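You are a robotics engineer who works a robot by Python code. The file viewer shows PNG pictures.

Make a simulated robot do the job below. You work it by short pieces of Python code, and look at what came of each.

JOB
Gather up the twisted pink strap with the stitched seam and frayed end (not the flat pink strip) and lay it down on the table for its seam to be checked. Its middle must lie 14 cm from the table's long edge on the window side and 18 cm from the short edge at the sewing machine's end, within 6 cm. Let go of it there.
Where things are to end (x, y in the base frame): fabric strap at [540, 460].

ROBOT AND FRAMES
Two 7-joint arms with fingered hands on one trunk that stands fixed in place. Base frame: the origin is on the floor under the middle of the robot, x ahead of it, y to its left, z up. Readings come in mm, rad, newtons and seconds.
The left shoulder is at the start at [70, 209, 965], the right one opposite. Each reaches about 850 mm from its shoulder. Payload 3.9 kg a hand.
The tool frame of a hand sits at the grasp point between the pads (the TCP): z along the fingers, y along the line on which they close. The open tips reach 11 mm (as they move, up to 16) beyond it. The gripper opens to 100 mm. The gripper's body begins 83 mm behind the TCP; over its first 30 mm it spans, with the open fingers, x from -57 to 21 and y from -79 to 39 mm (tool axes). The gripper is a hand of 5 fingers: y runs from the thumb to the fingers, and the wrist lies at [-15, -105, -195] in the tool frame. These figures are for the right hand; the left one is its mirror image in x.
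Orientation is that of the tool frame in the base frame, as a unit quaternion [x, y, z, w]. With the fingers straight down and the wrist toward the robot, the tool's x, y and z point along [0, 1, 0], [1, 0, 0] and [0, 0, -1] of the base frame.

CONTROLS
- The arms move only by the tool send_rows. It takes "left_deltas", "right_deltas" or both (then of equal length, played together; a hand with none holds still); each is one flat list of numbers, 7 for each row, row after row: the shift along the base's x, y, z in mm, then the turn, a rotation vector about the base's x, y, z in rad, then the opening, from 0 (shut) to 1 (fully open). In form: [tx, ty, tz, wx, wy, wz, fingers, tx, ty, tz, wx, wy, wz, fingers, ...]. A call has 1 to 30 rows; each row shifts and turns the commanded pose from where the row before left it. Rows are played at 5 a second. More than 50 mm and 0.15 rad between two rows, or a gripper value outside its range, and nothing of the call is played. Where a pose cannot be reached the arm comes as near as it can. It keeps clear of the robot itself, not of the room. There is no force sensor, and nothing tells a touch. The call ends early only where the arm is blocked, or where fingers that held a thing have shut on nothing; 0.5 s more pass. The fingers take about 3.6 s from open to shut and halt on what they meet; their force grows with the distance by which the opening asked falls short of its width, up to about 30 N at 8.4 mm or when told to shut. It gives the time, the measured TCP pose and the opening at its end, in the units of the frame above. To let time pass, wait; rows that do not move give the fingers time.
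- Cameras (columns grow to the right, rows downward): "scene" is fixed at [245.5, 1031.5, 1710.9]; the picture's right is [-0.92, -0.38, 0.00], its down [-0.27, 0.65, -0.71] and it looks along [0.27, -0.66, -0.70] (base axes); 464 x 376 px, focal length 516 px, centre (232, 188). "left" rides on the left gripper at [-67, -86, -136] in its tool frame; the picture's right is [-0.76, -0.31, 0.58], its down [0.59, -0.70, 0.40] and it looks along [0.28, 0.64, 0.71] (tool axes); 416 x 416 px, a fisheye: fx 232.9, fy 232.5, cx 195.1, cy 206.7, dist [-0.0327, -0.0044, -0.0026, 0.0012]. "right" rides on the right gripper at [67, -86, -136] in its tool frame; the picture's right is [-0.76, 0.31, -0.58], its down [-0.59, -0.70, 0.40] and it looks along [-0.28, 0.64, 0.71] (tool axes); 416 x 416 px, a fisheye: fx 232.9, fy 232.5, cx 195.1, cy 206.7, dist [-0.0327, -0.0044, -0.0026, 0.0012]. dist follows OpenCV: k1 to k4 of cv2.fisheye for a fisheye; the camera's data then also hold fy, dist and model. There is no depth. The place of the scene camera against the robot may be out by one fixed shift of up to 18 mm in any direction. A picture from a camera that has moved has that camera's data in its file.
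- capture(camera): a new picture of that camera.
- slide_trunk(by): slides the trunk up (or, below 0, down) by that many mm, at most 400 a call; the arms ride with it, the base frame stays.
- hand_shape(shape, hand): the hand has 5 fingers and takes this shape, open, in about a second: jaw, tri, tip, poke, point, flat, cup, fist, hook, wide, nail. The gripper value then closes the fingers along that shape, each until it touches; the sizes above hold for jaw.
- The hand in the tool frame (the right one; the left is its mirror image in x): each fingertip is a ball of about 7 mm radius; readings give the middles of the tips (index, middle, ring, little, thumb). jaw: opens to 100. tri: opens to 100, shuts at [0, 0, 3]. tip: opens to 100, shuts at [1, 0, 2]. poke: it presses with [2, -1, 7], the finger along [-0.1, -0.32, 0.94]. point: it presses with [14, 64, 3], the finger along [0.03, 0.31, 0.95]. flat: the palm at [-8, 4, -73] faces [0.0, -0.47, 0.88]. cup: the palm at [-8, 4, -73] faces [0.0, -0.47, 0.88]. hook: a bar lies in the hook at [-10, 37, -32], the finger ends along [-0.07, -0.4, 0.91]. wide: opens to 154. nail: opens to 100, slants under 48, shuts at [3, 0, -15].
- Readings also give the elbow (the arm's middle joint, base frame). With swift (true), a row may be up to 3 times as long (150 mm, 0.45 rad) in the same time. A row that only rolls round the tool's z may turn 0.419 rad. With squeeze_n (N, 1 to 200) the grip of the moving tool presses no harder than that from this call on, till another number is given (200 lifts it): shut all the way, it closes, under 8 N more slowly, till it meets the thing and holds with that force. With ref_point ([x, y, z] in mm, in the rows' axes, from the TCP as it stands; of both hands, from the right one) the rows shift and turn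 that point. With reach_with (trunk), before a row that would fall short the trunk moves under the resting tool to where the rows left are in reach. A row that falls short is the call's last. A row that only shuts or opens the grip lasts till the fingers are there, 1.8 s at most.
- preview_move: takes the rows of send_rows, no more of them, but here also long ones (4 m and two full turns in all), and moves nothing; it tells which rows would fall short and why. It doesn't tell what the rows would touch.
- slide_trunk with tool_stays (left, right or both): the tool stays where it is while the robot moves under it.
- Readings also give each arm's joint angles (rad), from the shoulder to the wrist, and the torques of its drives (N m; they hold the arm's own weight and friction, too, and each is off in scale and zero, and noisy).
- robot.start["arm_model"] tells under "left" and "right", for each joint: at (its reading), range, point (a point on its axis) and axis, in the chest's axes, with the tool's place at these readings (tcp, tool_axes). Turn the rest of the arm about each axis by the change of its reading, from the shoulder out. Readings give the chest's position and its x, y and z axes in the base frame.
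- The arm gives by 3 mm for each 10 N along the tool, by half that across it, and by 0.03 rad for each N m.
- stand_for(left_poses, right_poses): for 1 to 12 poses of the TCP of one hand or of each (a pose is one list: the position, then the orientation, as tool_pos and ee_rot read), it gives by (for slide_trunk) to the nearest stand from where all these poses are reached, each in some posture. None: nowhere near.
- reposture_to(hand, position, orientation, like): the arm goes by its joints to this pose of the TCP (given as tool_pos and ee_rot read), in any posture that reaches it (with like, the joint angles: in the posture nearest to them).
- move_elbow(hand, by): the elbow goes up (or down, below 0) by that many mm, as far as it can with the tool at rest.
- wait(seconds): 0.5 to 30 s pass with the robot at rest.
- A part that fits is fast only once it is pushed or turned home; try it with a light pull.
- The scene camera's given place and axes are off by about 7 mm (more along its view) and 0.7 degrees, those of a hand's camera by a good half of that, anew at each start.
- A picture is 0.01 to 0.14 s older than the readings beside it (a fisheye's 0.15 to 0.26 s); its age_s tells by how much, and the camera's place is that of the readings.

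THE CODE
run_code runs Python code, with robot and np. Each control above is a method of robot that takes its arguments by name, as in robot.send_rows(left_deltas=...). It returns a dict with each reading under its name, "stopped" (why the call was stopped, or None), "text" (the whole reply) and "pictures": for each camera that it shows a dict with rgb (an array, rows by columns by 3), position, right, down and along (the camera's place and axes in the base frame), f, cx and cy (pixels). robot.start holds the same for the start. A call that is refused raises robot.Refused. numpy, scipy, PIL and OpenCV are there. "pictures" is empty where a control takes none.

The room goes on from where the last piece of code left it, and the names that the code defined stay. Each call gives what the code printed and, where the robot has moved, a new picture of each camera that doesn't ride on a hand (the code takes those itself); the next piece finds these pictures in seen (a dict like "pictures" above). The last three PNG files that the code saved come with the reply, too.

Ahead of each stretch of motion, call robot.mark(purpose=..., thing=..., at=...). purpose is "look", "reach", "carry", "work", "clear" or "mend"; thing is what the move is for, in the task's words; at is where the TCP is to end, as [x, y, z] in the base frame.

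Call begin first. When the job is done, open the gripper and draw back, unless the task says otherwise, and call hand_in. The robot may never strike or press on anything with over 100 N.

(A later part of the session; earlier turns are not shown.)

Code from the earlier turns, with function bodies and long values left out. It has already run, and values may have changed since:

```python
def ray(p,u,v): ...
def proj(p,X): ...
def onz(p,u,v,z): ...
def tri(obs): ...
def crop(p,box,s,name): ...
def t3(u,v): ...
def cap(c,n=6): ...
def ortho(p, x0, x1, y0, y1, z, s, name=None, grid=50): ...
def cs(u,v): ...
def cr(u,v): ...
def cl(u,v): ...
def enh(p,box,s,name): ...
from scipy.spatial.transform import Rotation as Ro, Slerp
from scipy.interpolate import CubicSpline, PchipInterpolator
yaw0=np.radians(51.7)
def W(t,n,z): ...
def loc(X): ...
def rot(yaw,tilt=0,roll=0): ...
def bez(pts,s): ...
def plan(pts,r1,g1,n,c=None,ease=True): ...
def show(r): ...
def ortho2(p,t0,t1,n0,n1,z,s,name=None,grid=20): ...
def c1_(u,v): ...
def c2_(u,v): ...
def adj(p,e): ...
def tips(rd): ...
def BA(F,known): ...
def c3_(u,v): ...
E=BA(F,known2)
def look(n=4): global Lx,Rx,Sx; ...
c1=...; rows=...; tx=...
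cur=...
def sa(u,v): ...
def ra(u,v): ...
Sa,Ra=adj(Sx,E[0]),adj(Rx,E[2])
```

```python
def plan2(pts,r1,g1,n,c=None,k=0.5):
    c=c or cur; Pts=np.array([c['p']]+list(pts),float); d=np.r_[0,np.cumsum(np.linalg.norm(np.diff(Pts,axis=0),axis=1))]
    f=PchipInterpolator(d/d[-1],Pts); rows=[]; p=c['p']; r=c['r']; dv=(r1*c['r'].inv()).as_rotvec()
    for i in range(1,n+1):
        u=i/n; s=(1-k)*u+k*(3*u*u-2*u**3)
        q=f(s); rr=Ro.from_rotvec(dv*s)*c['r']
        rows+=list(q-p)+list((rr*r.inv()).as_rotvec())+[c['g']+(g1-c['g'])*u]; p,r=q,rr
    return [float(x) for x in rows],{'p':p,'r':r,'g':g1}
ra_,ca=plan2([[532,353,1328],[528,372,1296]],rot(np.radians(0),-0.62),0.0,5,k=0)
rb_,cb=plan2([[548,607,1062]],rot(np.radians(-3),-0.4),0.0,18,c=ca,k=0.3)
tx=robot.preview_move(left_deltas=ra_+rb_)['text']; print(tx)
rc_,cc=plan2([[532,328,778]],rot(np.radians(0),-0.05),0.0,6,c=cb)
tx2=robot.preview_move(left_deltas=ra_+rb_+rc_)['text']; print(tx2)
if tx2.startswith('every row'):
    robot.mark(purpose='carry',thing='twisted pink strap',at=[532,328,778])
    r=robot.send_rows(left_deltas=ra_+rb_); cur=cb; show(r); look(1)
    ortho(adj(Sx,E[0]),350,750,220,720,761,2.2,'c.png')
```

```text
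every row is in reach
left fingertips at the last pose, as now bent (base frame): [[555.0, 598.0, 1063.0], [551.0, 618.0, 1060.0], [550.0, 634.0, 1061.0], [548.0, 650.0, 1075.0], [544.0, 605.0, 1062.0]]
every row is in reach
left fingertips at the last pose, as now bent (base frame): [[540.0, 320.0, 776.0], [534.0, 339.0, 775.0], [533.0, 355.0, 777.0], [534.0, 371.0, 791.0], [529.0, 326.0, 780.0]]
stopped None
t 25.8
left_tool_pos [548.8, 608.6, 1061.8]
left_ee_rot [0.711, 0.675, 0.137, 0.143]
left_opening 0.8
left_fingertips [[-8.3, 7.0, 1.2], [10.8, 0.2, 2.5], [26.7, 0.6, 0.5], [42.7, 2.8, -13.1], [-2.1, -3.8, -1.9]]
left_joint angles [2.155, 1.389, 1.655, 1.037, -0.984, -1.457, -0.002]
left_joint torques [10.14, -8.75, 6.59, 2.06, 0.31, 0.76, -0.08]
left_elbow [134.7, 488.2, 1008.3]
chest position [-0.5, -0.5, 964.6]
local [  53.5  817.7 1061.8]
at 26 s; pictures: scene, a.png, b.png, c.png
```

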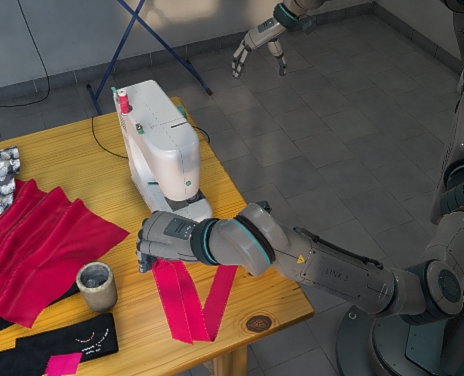

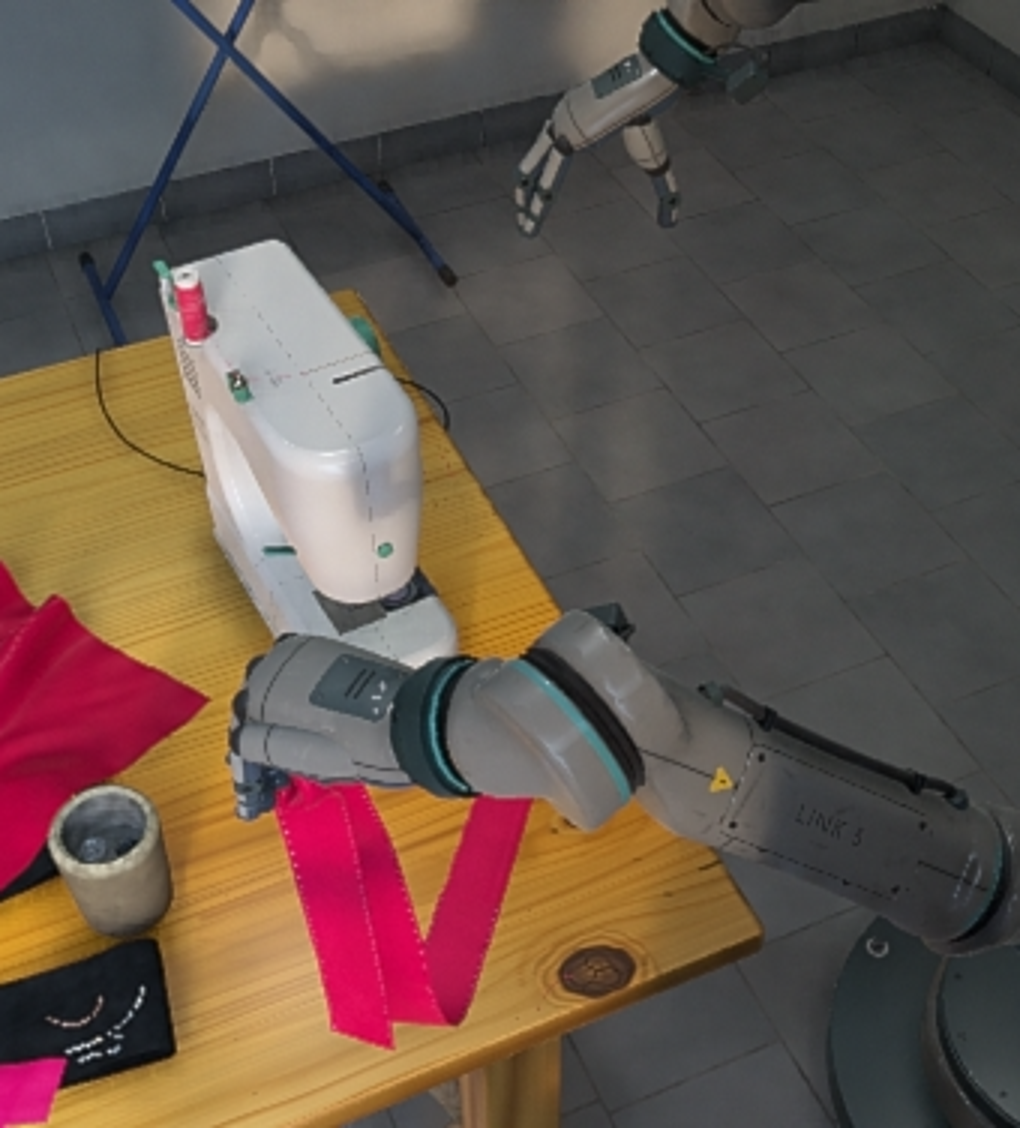

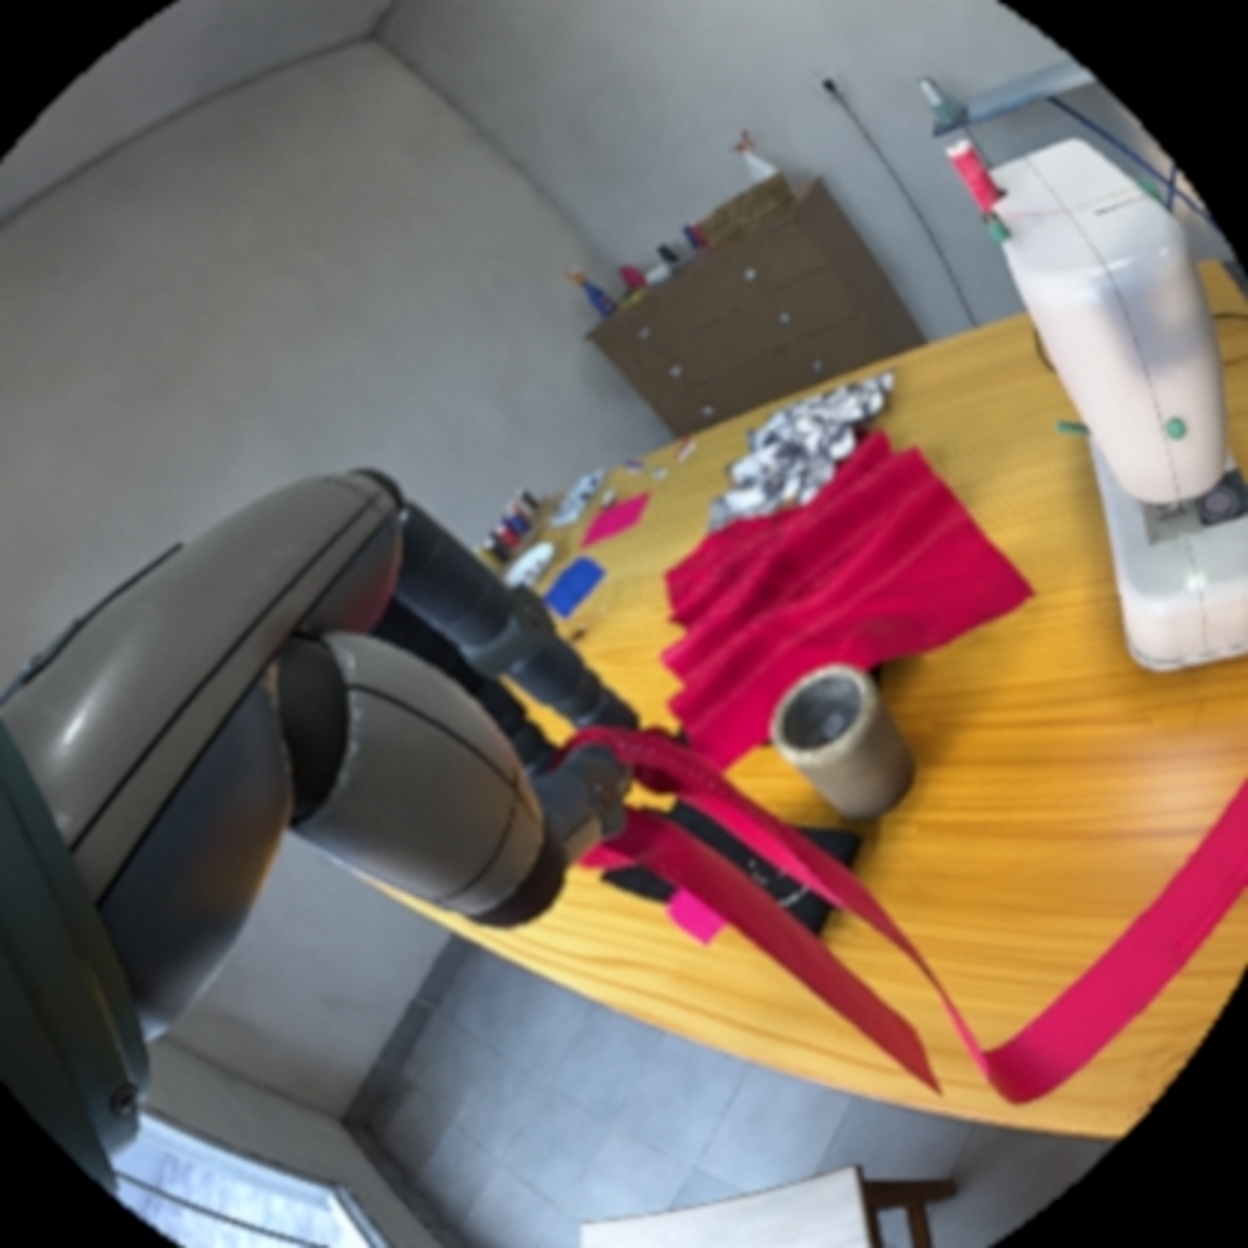

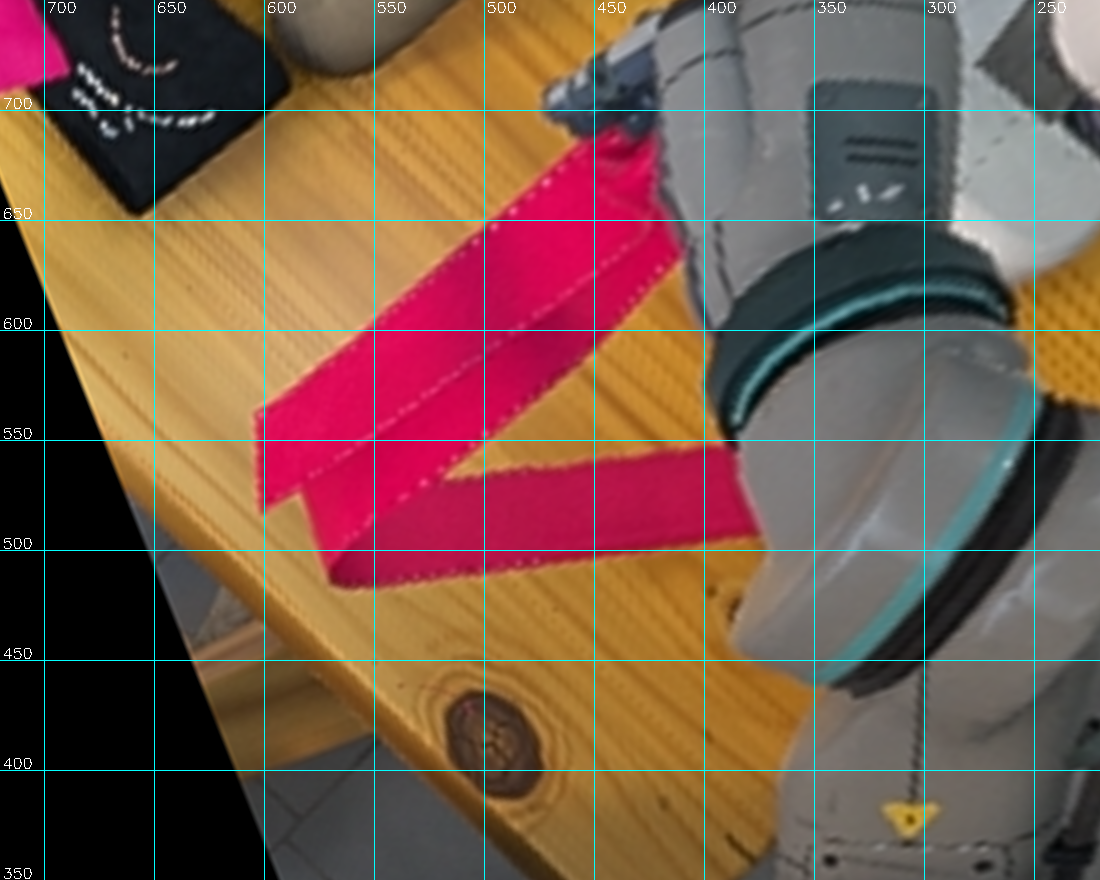

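```python
rc_,cc=plan2([[562,540,992],[556,430,880],[543,338,781]],rot(np.radians(0),-0.04),0.0,22,k=0.35)
tx=robot.preview_move(left_deltas=rc_)['text']; print(tx)
if tx.startswith('every row'):
    robot.mark(purpose='carry',thing='twisted pink strap',at=[543,338,781])
    r=robot.send_rows(left_deltas=rc_); cur=cc; show(r); look(2)
    ortho(adj(Sx,E[0]),350,750,220,720,761,2.2,'c.png')
```

```text
every row is in reach
left fingertips at the last pose, as now bent (base frame): [[551.0, 330.0, 779.0], [544.0, 349.0, 778.0], [544.0, 365.0, 780.0], [545.0, 381.0, 794.0], [539.0, 336.0, 783.0]]
stopped None
t 33.6
left_tool_pos [544.6, 337.7, 779.8]
left_ee_rot [0.706, 0.708, 0.011, 0.016]
left_opening 0.8
left_fingertips [[-8.3, 7.0, 1.2], [10.8, 0.2, 2.5], [26.7, 0.6, 0.5], [42.7, 2.8, -13.1], [-2.1, -3.8, -1.9]]
left_joint angles [1.888, 1.484, 1.26, 2.002, -1.609, -1.148, 0.949]
left_joint torques [9.85, -2.87, 9.12, -0.44, -0.37, 0.42, -0.07]
left_elbow [122.6, 496.2, 971.4]
chest position [-0.5, -0.5, 964.6]
local [218.1 602.6 779.8]
at 34 s; pictures: scene, a.png, b.png, c.png
```

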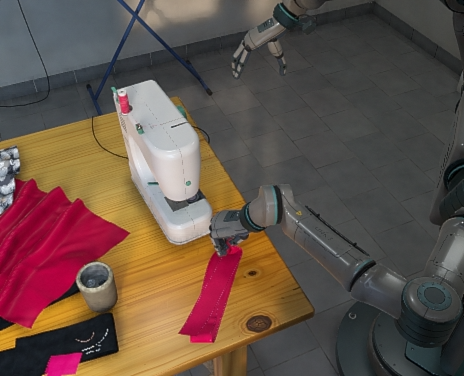

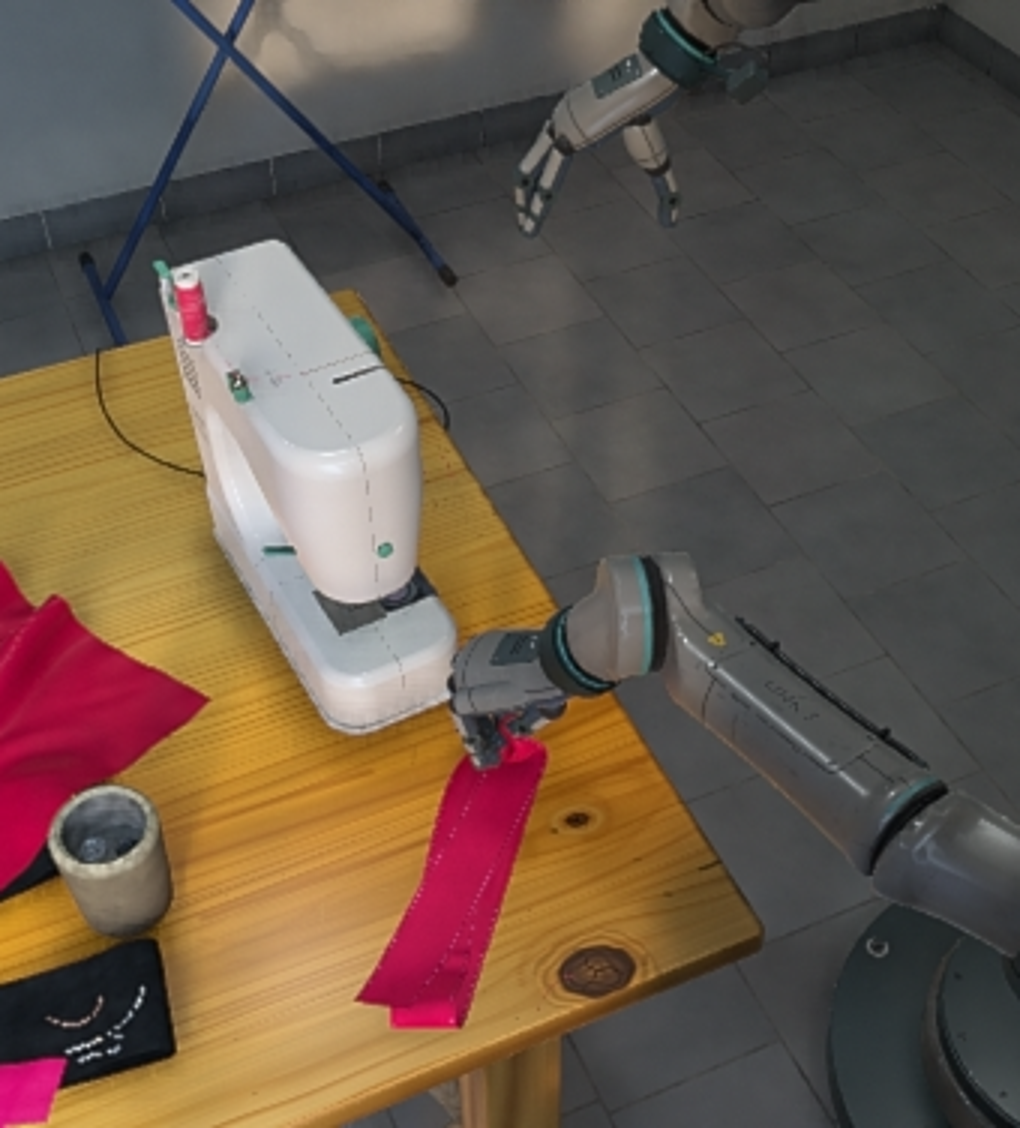

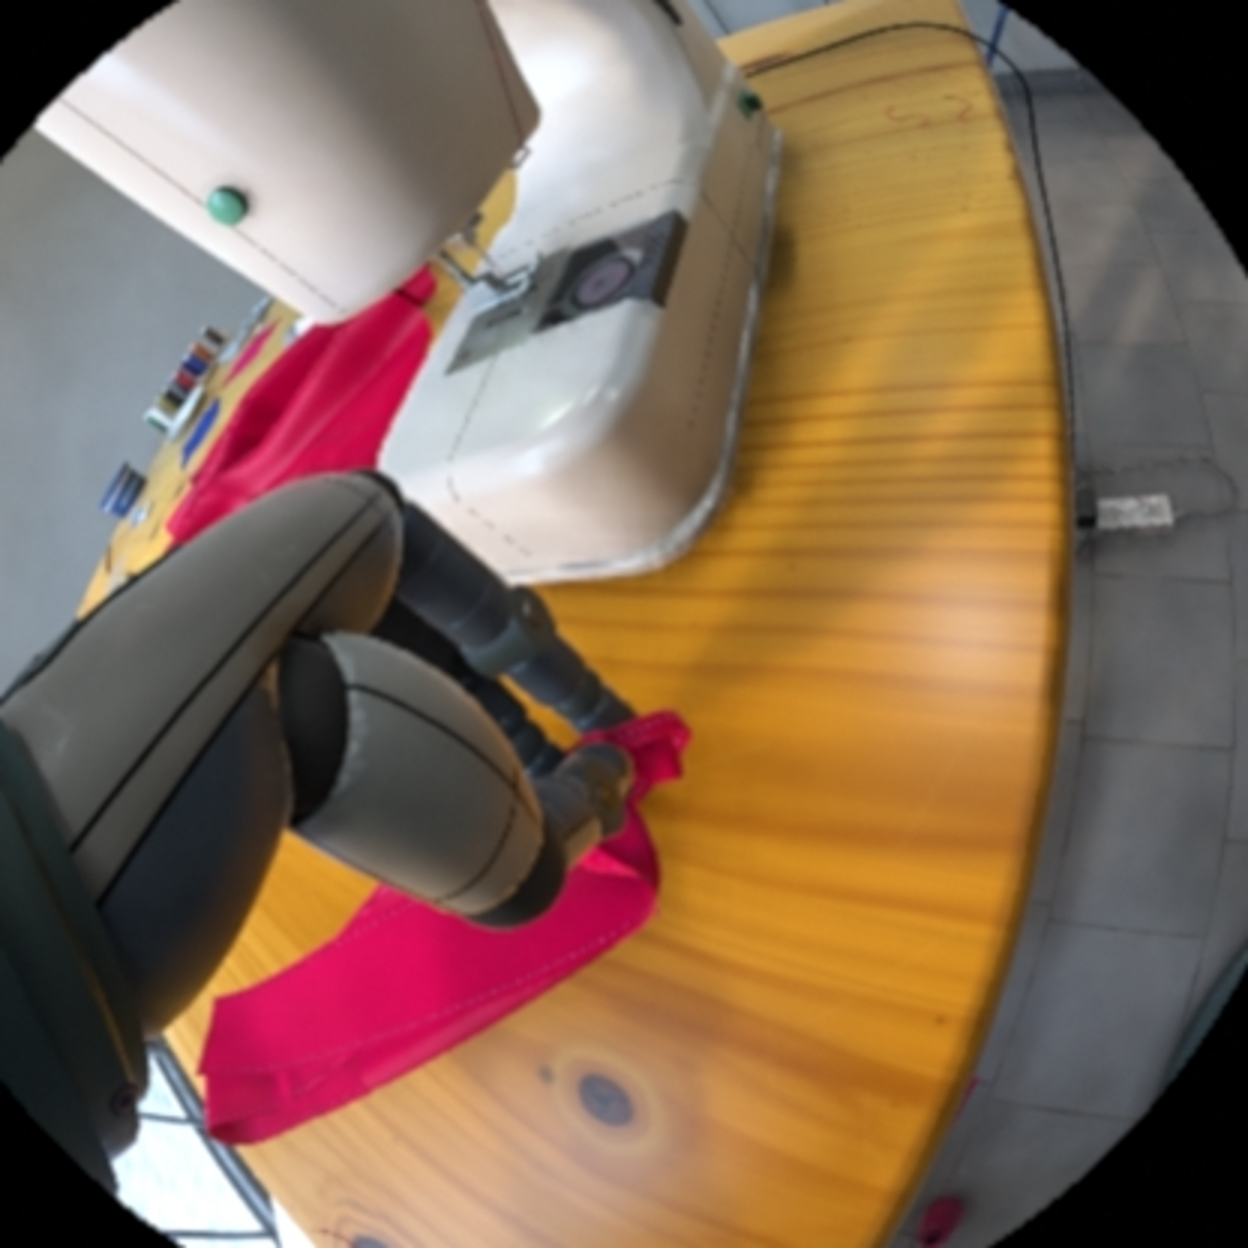

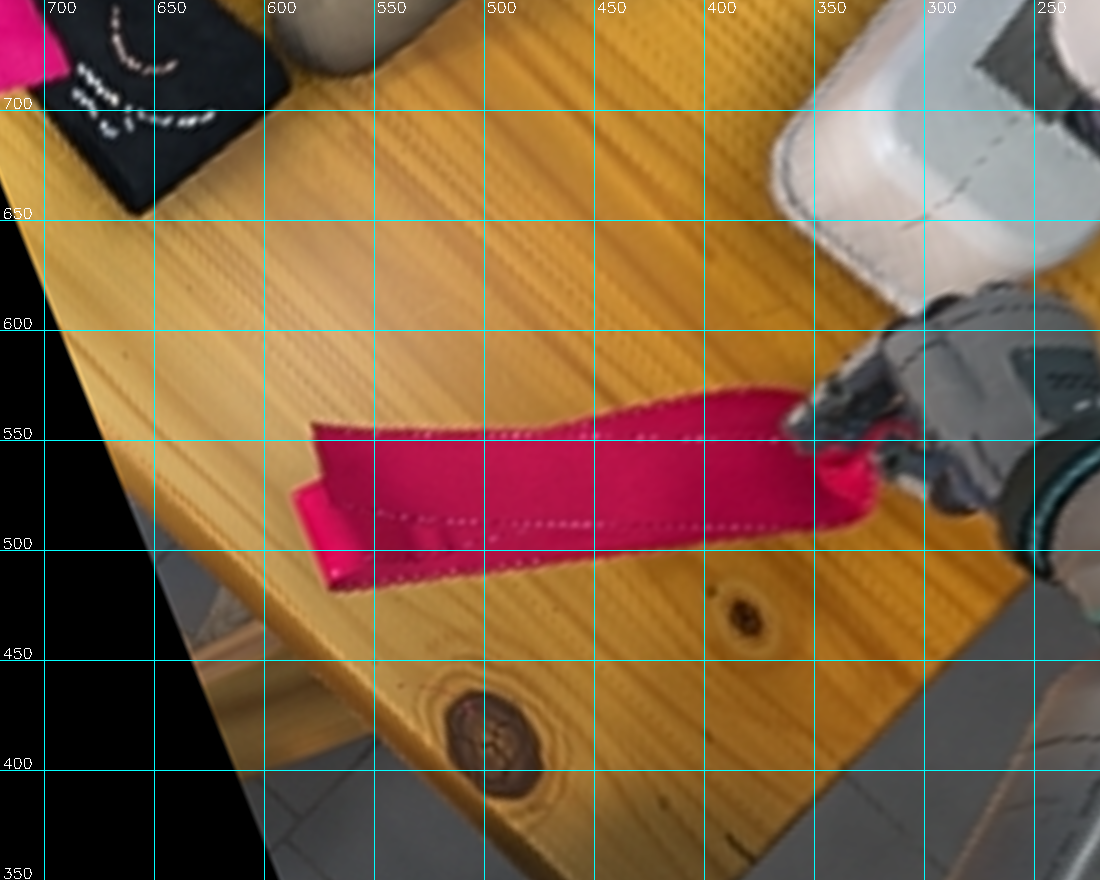

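```python
robot.mark(purpose='clear',thing='twisted pink strap',at=[440,340,980])
rows=[-2,0,1,0,0,0,0.3, -2,0,1,0,0,0,0.56, 0,0,0,0,0,0,0.56]
r=robot.send_rows(left_deltas=rows); cur['p']=cur['p']+np.array([-4,0,2]); cur['g']=0.56; show(r); look(1)
crop(Sx,(160,190,300,360),7,'a.png')
```

```text
stopped None
t 34.7
left_tool_pos [541.1, 337.3, 782.7]
left_ee_rot [0.706, 0.708, 0.012, 0.015]
left_opening 56.8
left_fingertips [[-5.2, 38.1, 4.3], [10.0, 33.9, 3.6], [27.9, 33.5, 0.1], [43.1, 35.3, -12.8], [-0.3, -36.3, 3.3]]
left_joint angles [1.894, 1.496, 1.262, 2.014, -1.606, -1.159, 0.949]
left_joint torques [10.23, -2.88, 9.22, -0.46, -0.44, 0.41, -0.04]
left_elbow [119.9, 494.1, 971.2]
chest position [-0.5, -0.5, 964.6]
local [215.6 600.1 782.7]
at 35 s; pictures: scene, b.png, c.png, a.png
```

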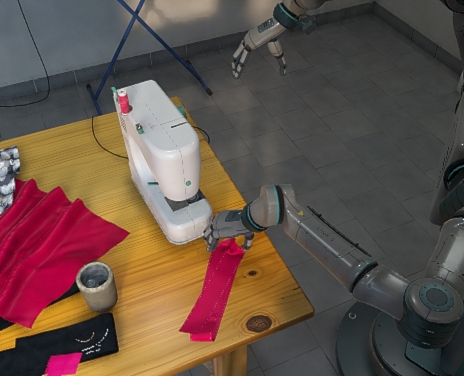

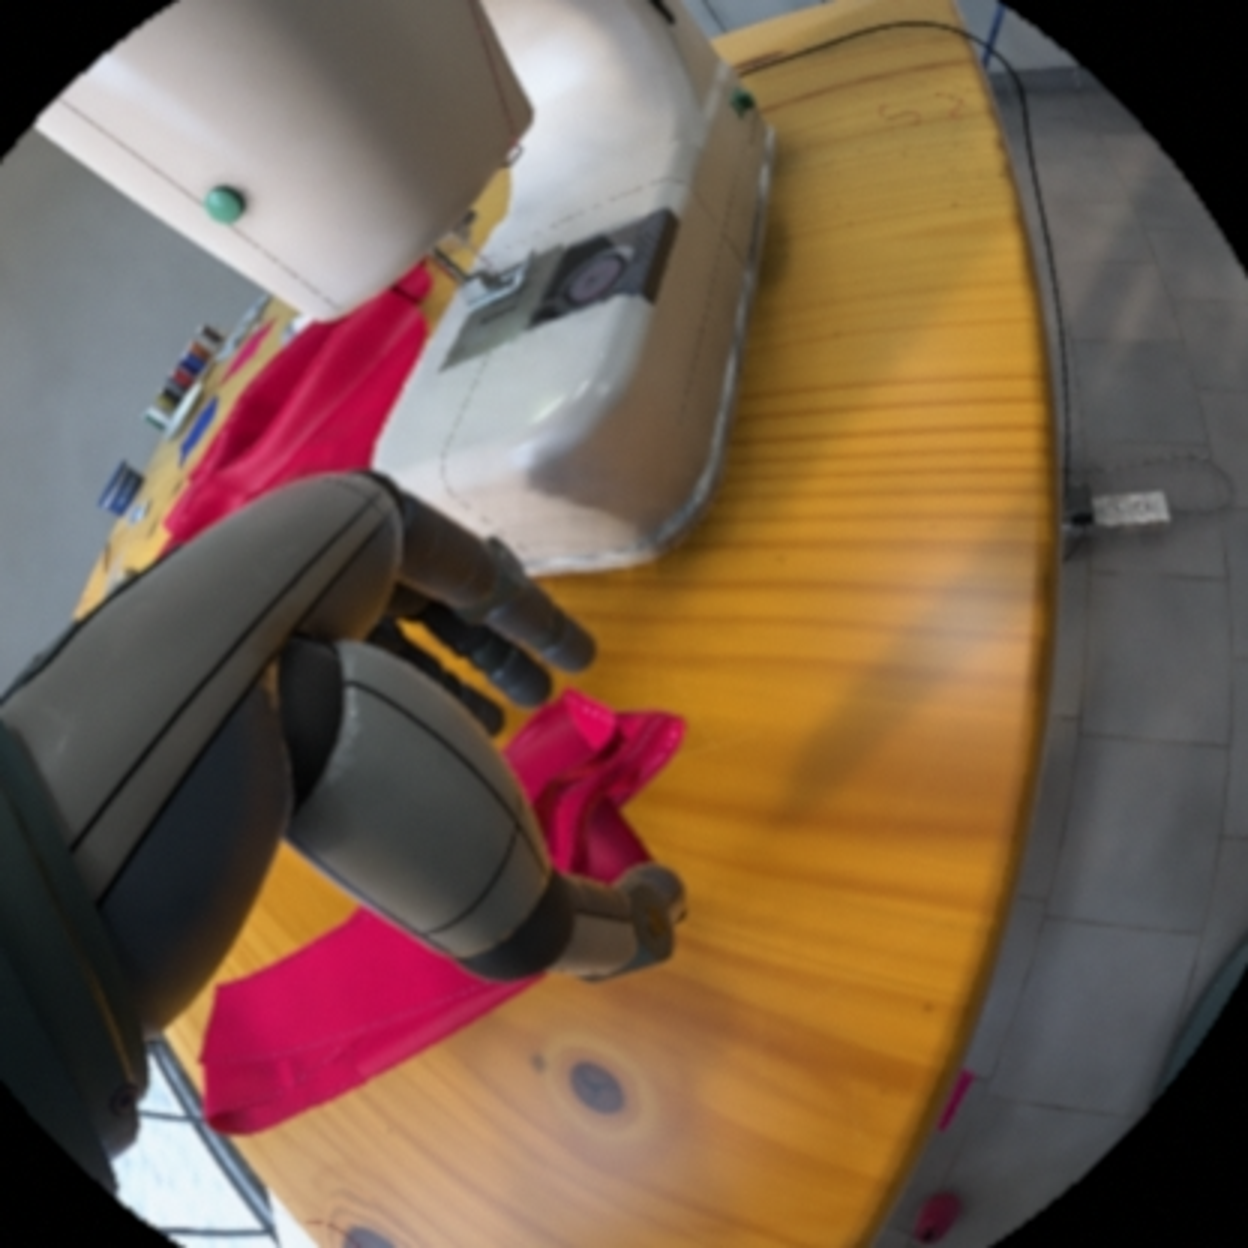

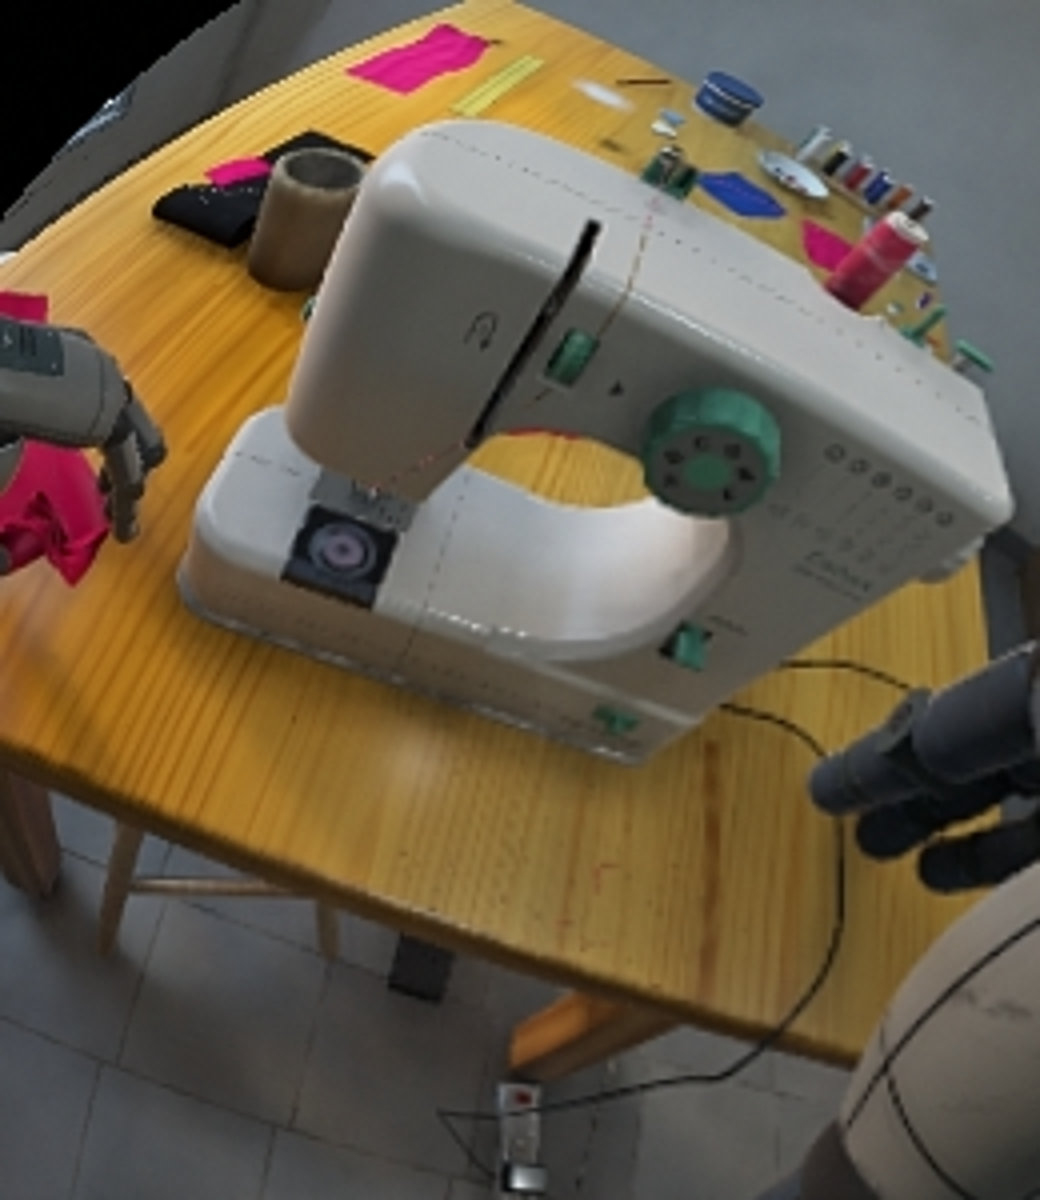

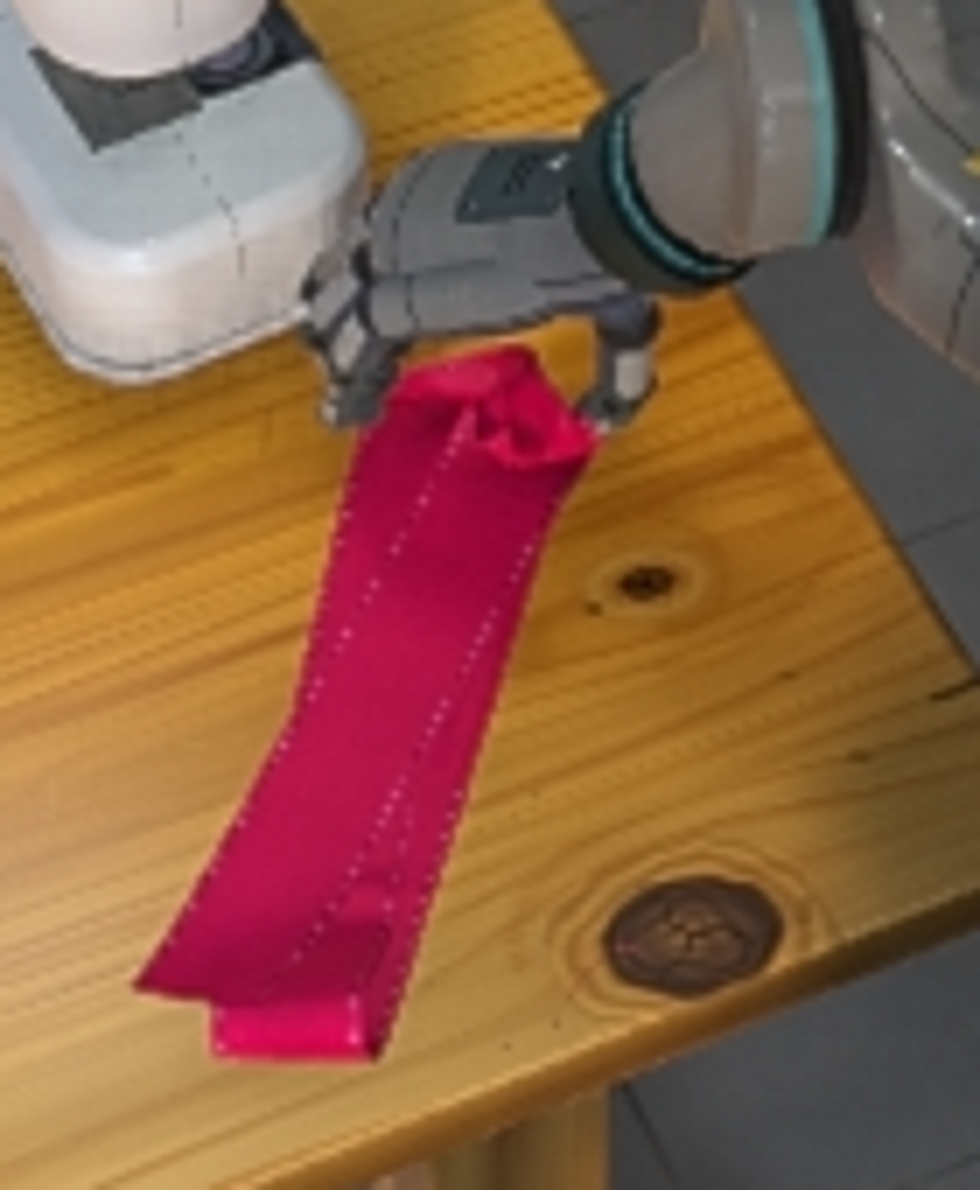

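```python
rows,c1=plan([np.array([533,334,880.]),np.array([440,350,990.])],rot(np.radians(15),0),1.0,9)
tx=robot.preview_move(left_deltas=rows)['text']; print(tx)
if tx.startswith('every row'):
    robot.mark(purpose='clear',thing='twisted pink strap',at=[440,350,990])
    r=robot.send_rows(left_deltas=rows); cur=c1; show(r); look(2)
    ortho(adj(Sx,E[0]),300,750,220,720,761,2.2,'c.png')
    for p in (adj(Sx,E[0]),Sx):
        a=ortho(p,450,650,280,640,763,1,grid=0).astype(int); m=(a[...,0]>110)&(a[...,1]<55)&(a[...,2]>30)
        rr,cc_=np.nonzero(m); print('middle',650-rr.mean(),640-cc_.mean())
```

```text
every row is in reach
left fingertips at the last pose, as now bent (base frame): [[465.0, 350.0, 986.0], [454.0, 365.0, 987.0], [450.0, 381.0, 990.0], [448.0, 396.0, 1001.0], [421.0, 345.0, 988.0]]
stopped None
t 37.9
left_tool_pos [440.0, 348.4, 990.3]
left_ee_rot [0.609, 0.793, 0.001, 0.0]
left_opening 99.6
left_fingertips [[-5.9, 54.7, 0.3], [10.6, 56.5, 4.1], [28.2, 56.7, 1.3], [42.6, 53.6, -21.5], [-0.1, -57.5, 3.3]]
left_joint angles [2.32, 1.513, 1.515, 2.094, -0.942, -2.114, 1.503]
left_joint torques [7.55, -6.65, 6.7, -2.21, -0.47, -0.06, -0.03]
left_elbow [102.9, 495.6, 995.6]
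chest position [-0.5, -0.5, 964.6]
local [129.4 546.1 990.3]
middle 528.5906132049669 437.1736228871506
middle 527.5100332594235 433.2420731707317
at 38 s; pictures: scene, a.png, b.png, c.png
```

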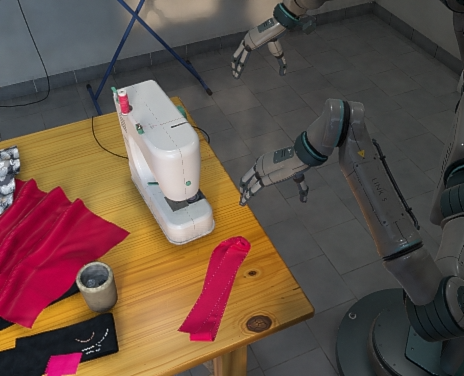

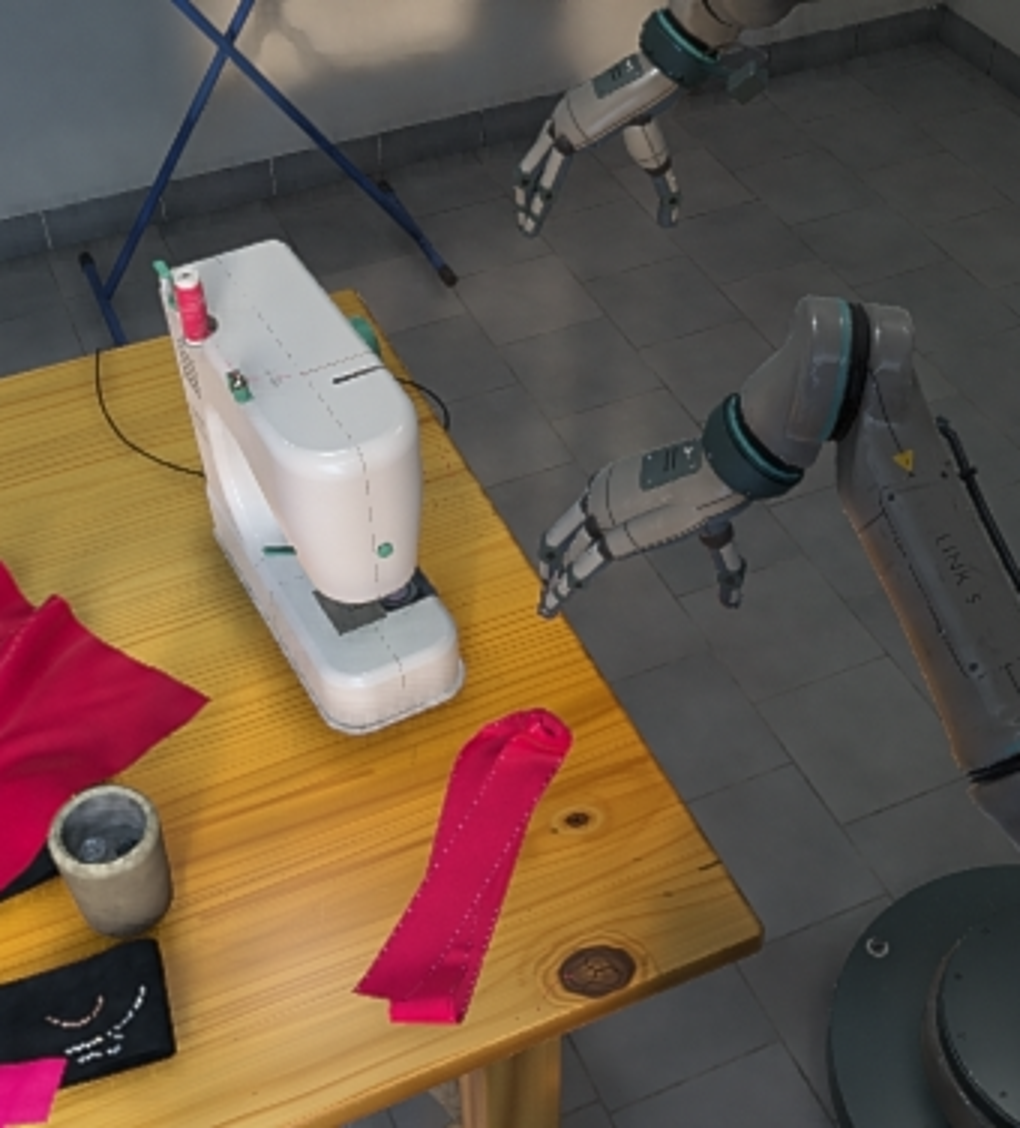

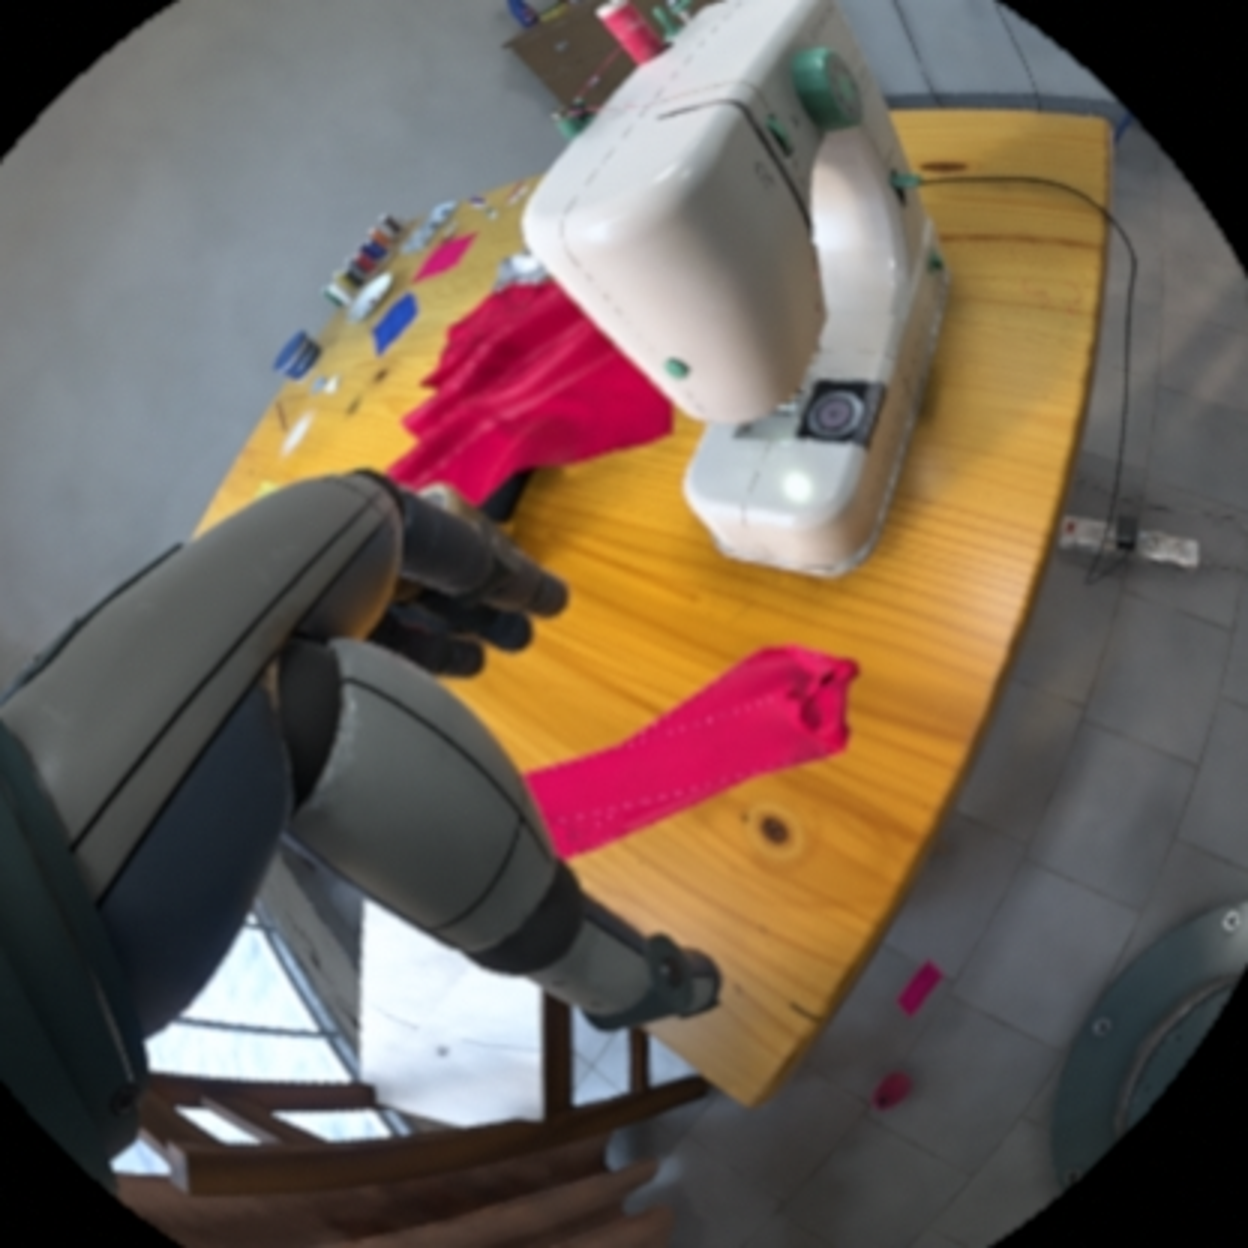

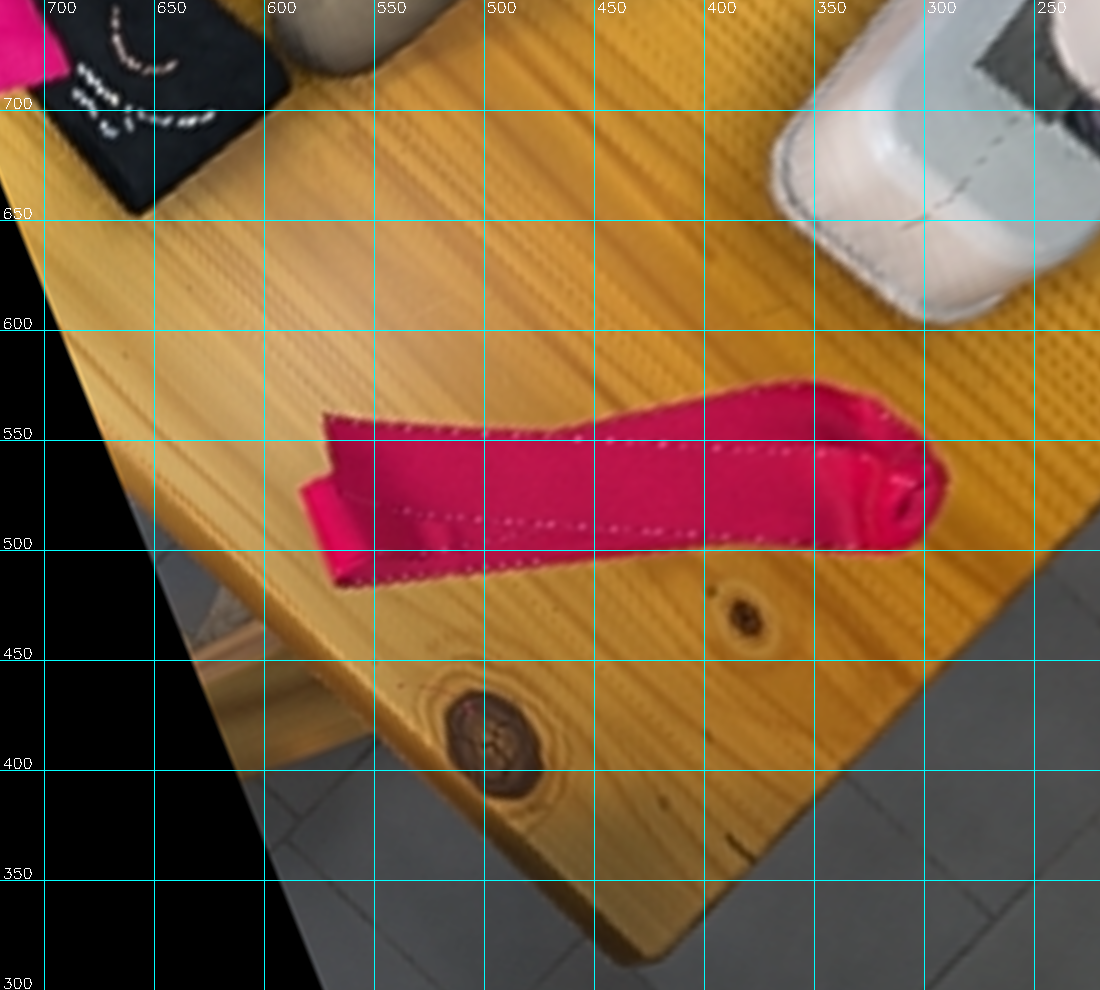

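Request:
hand_in()

```text
Handed in.
```

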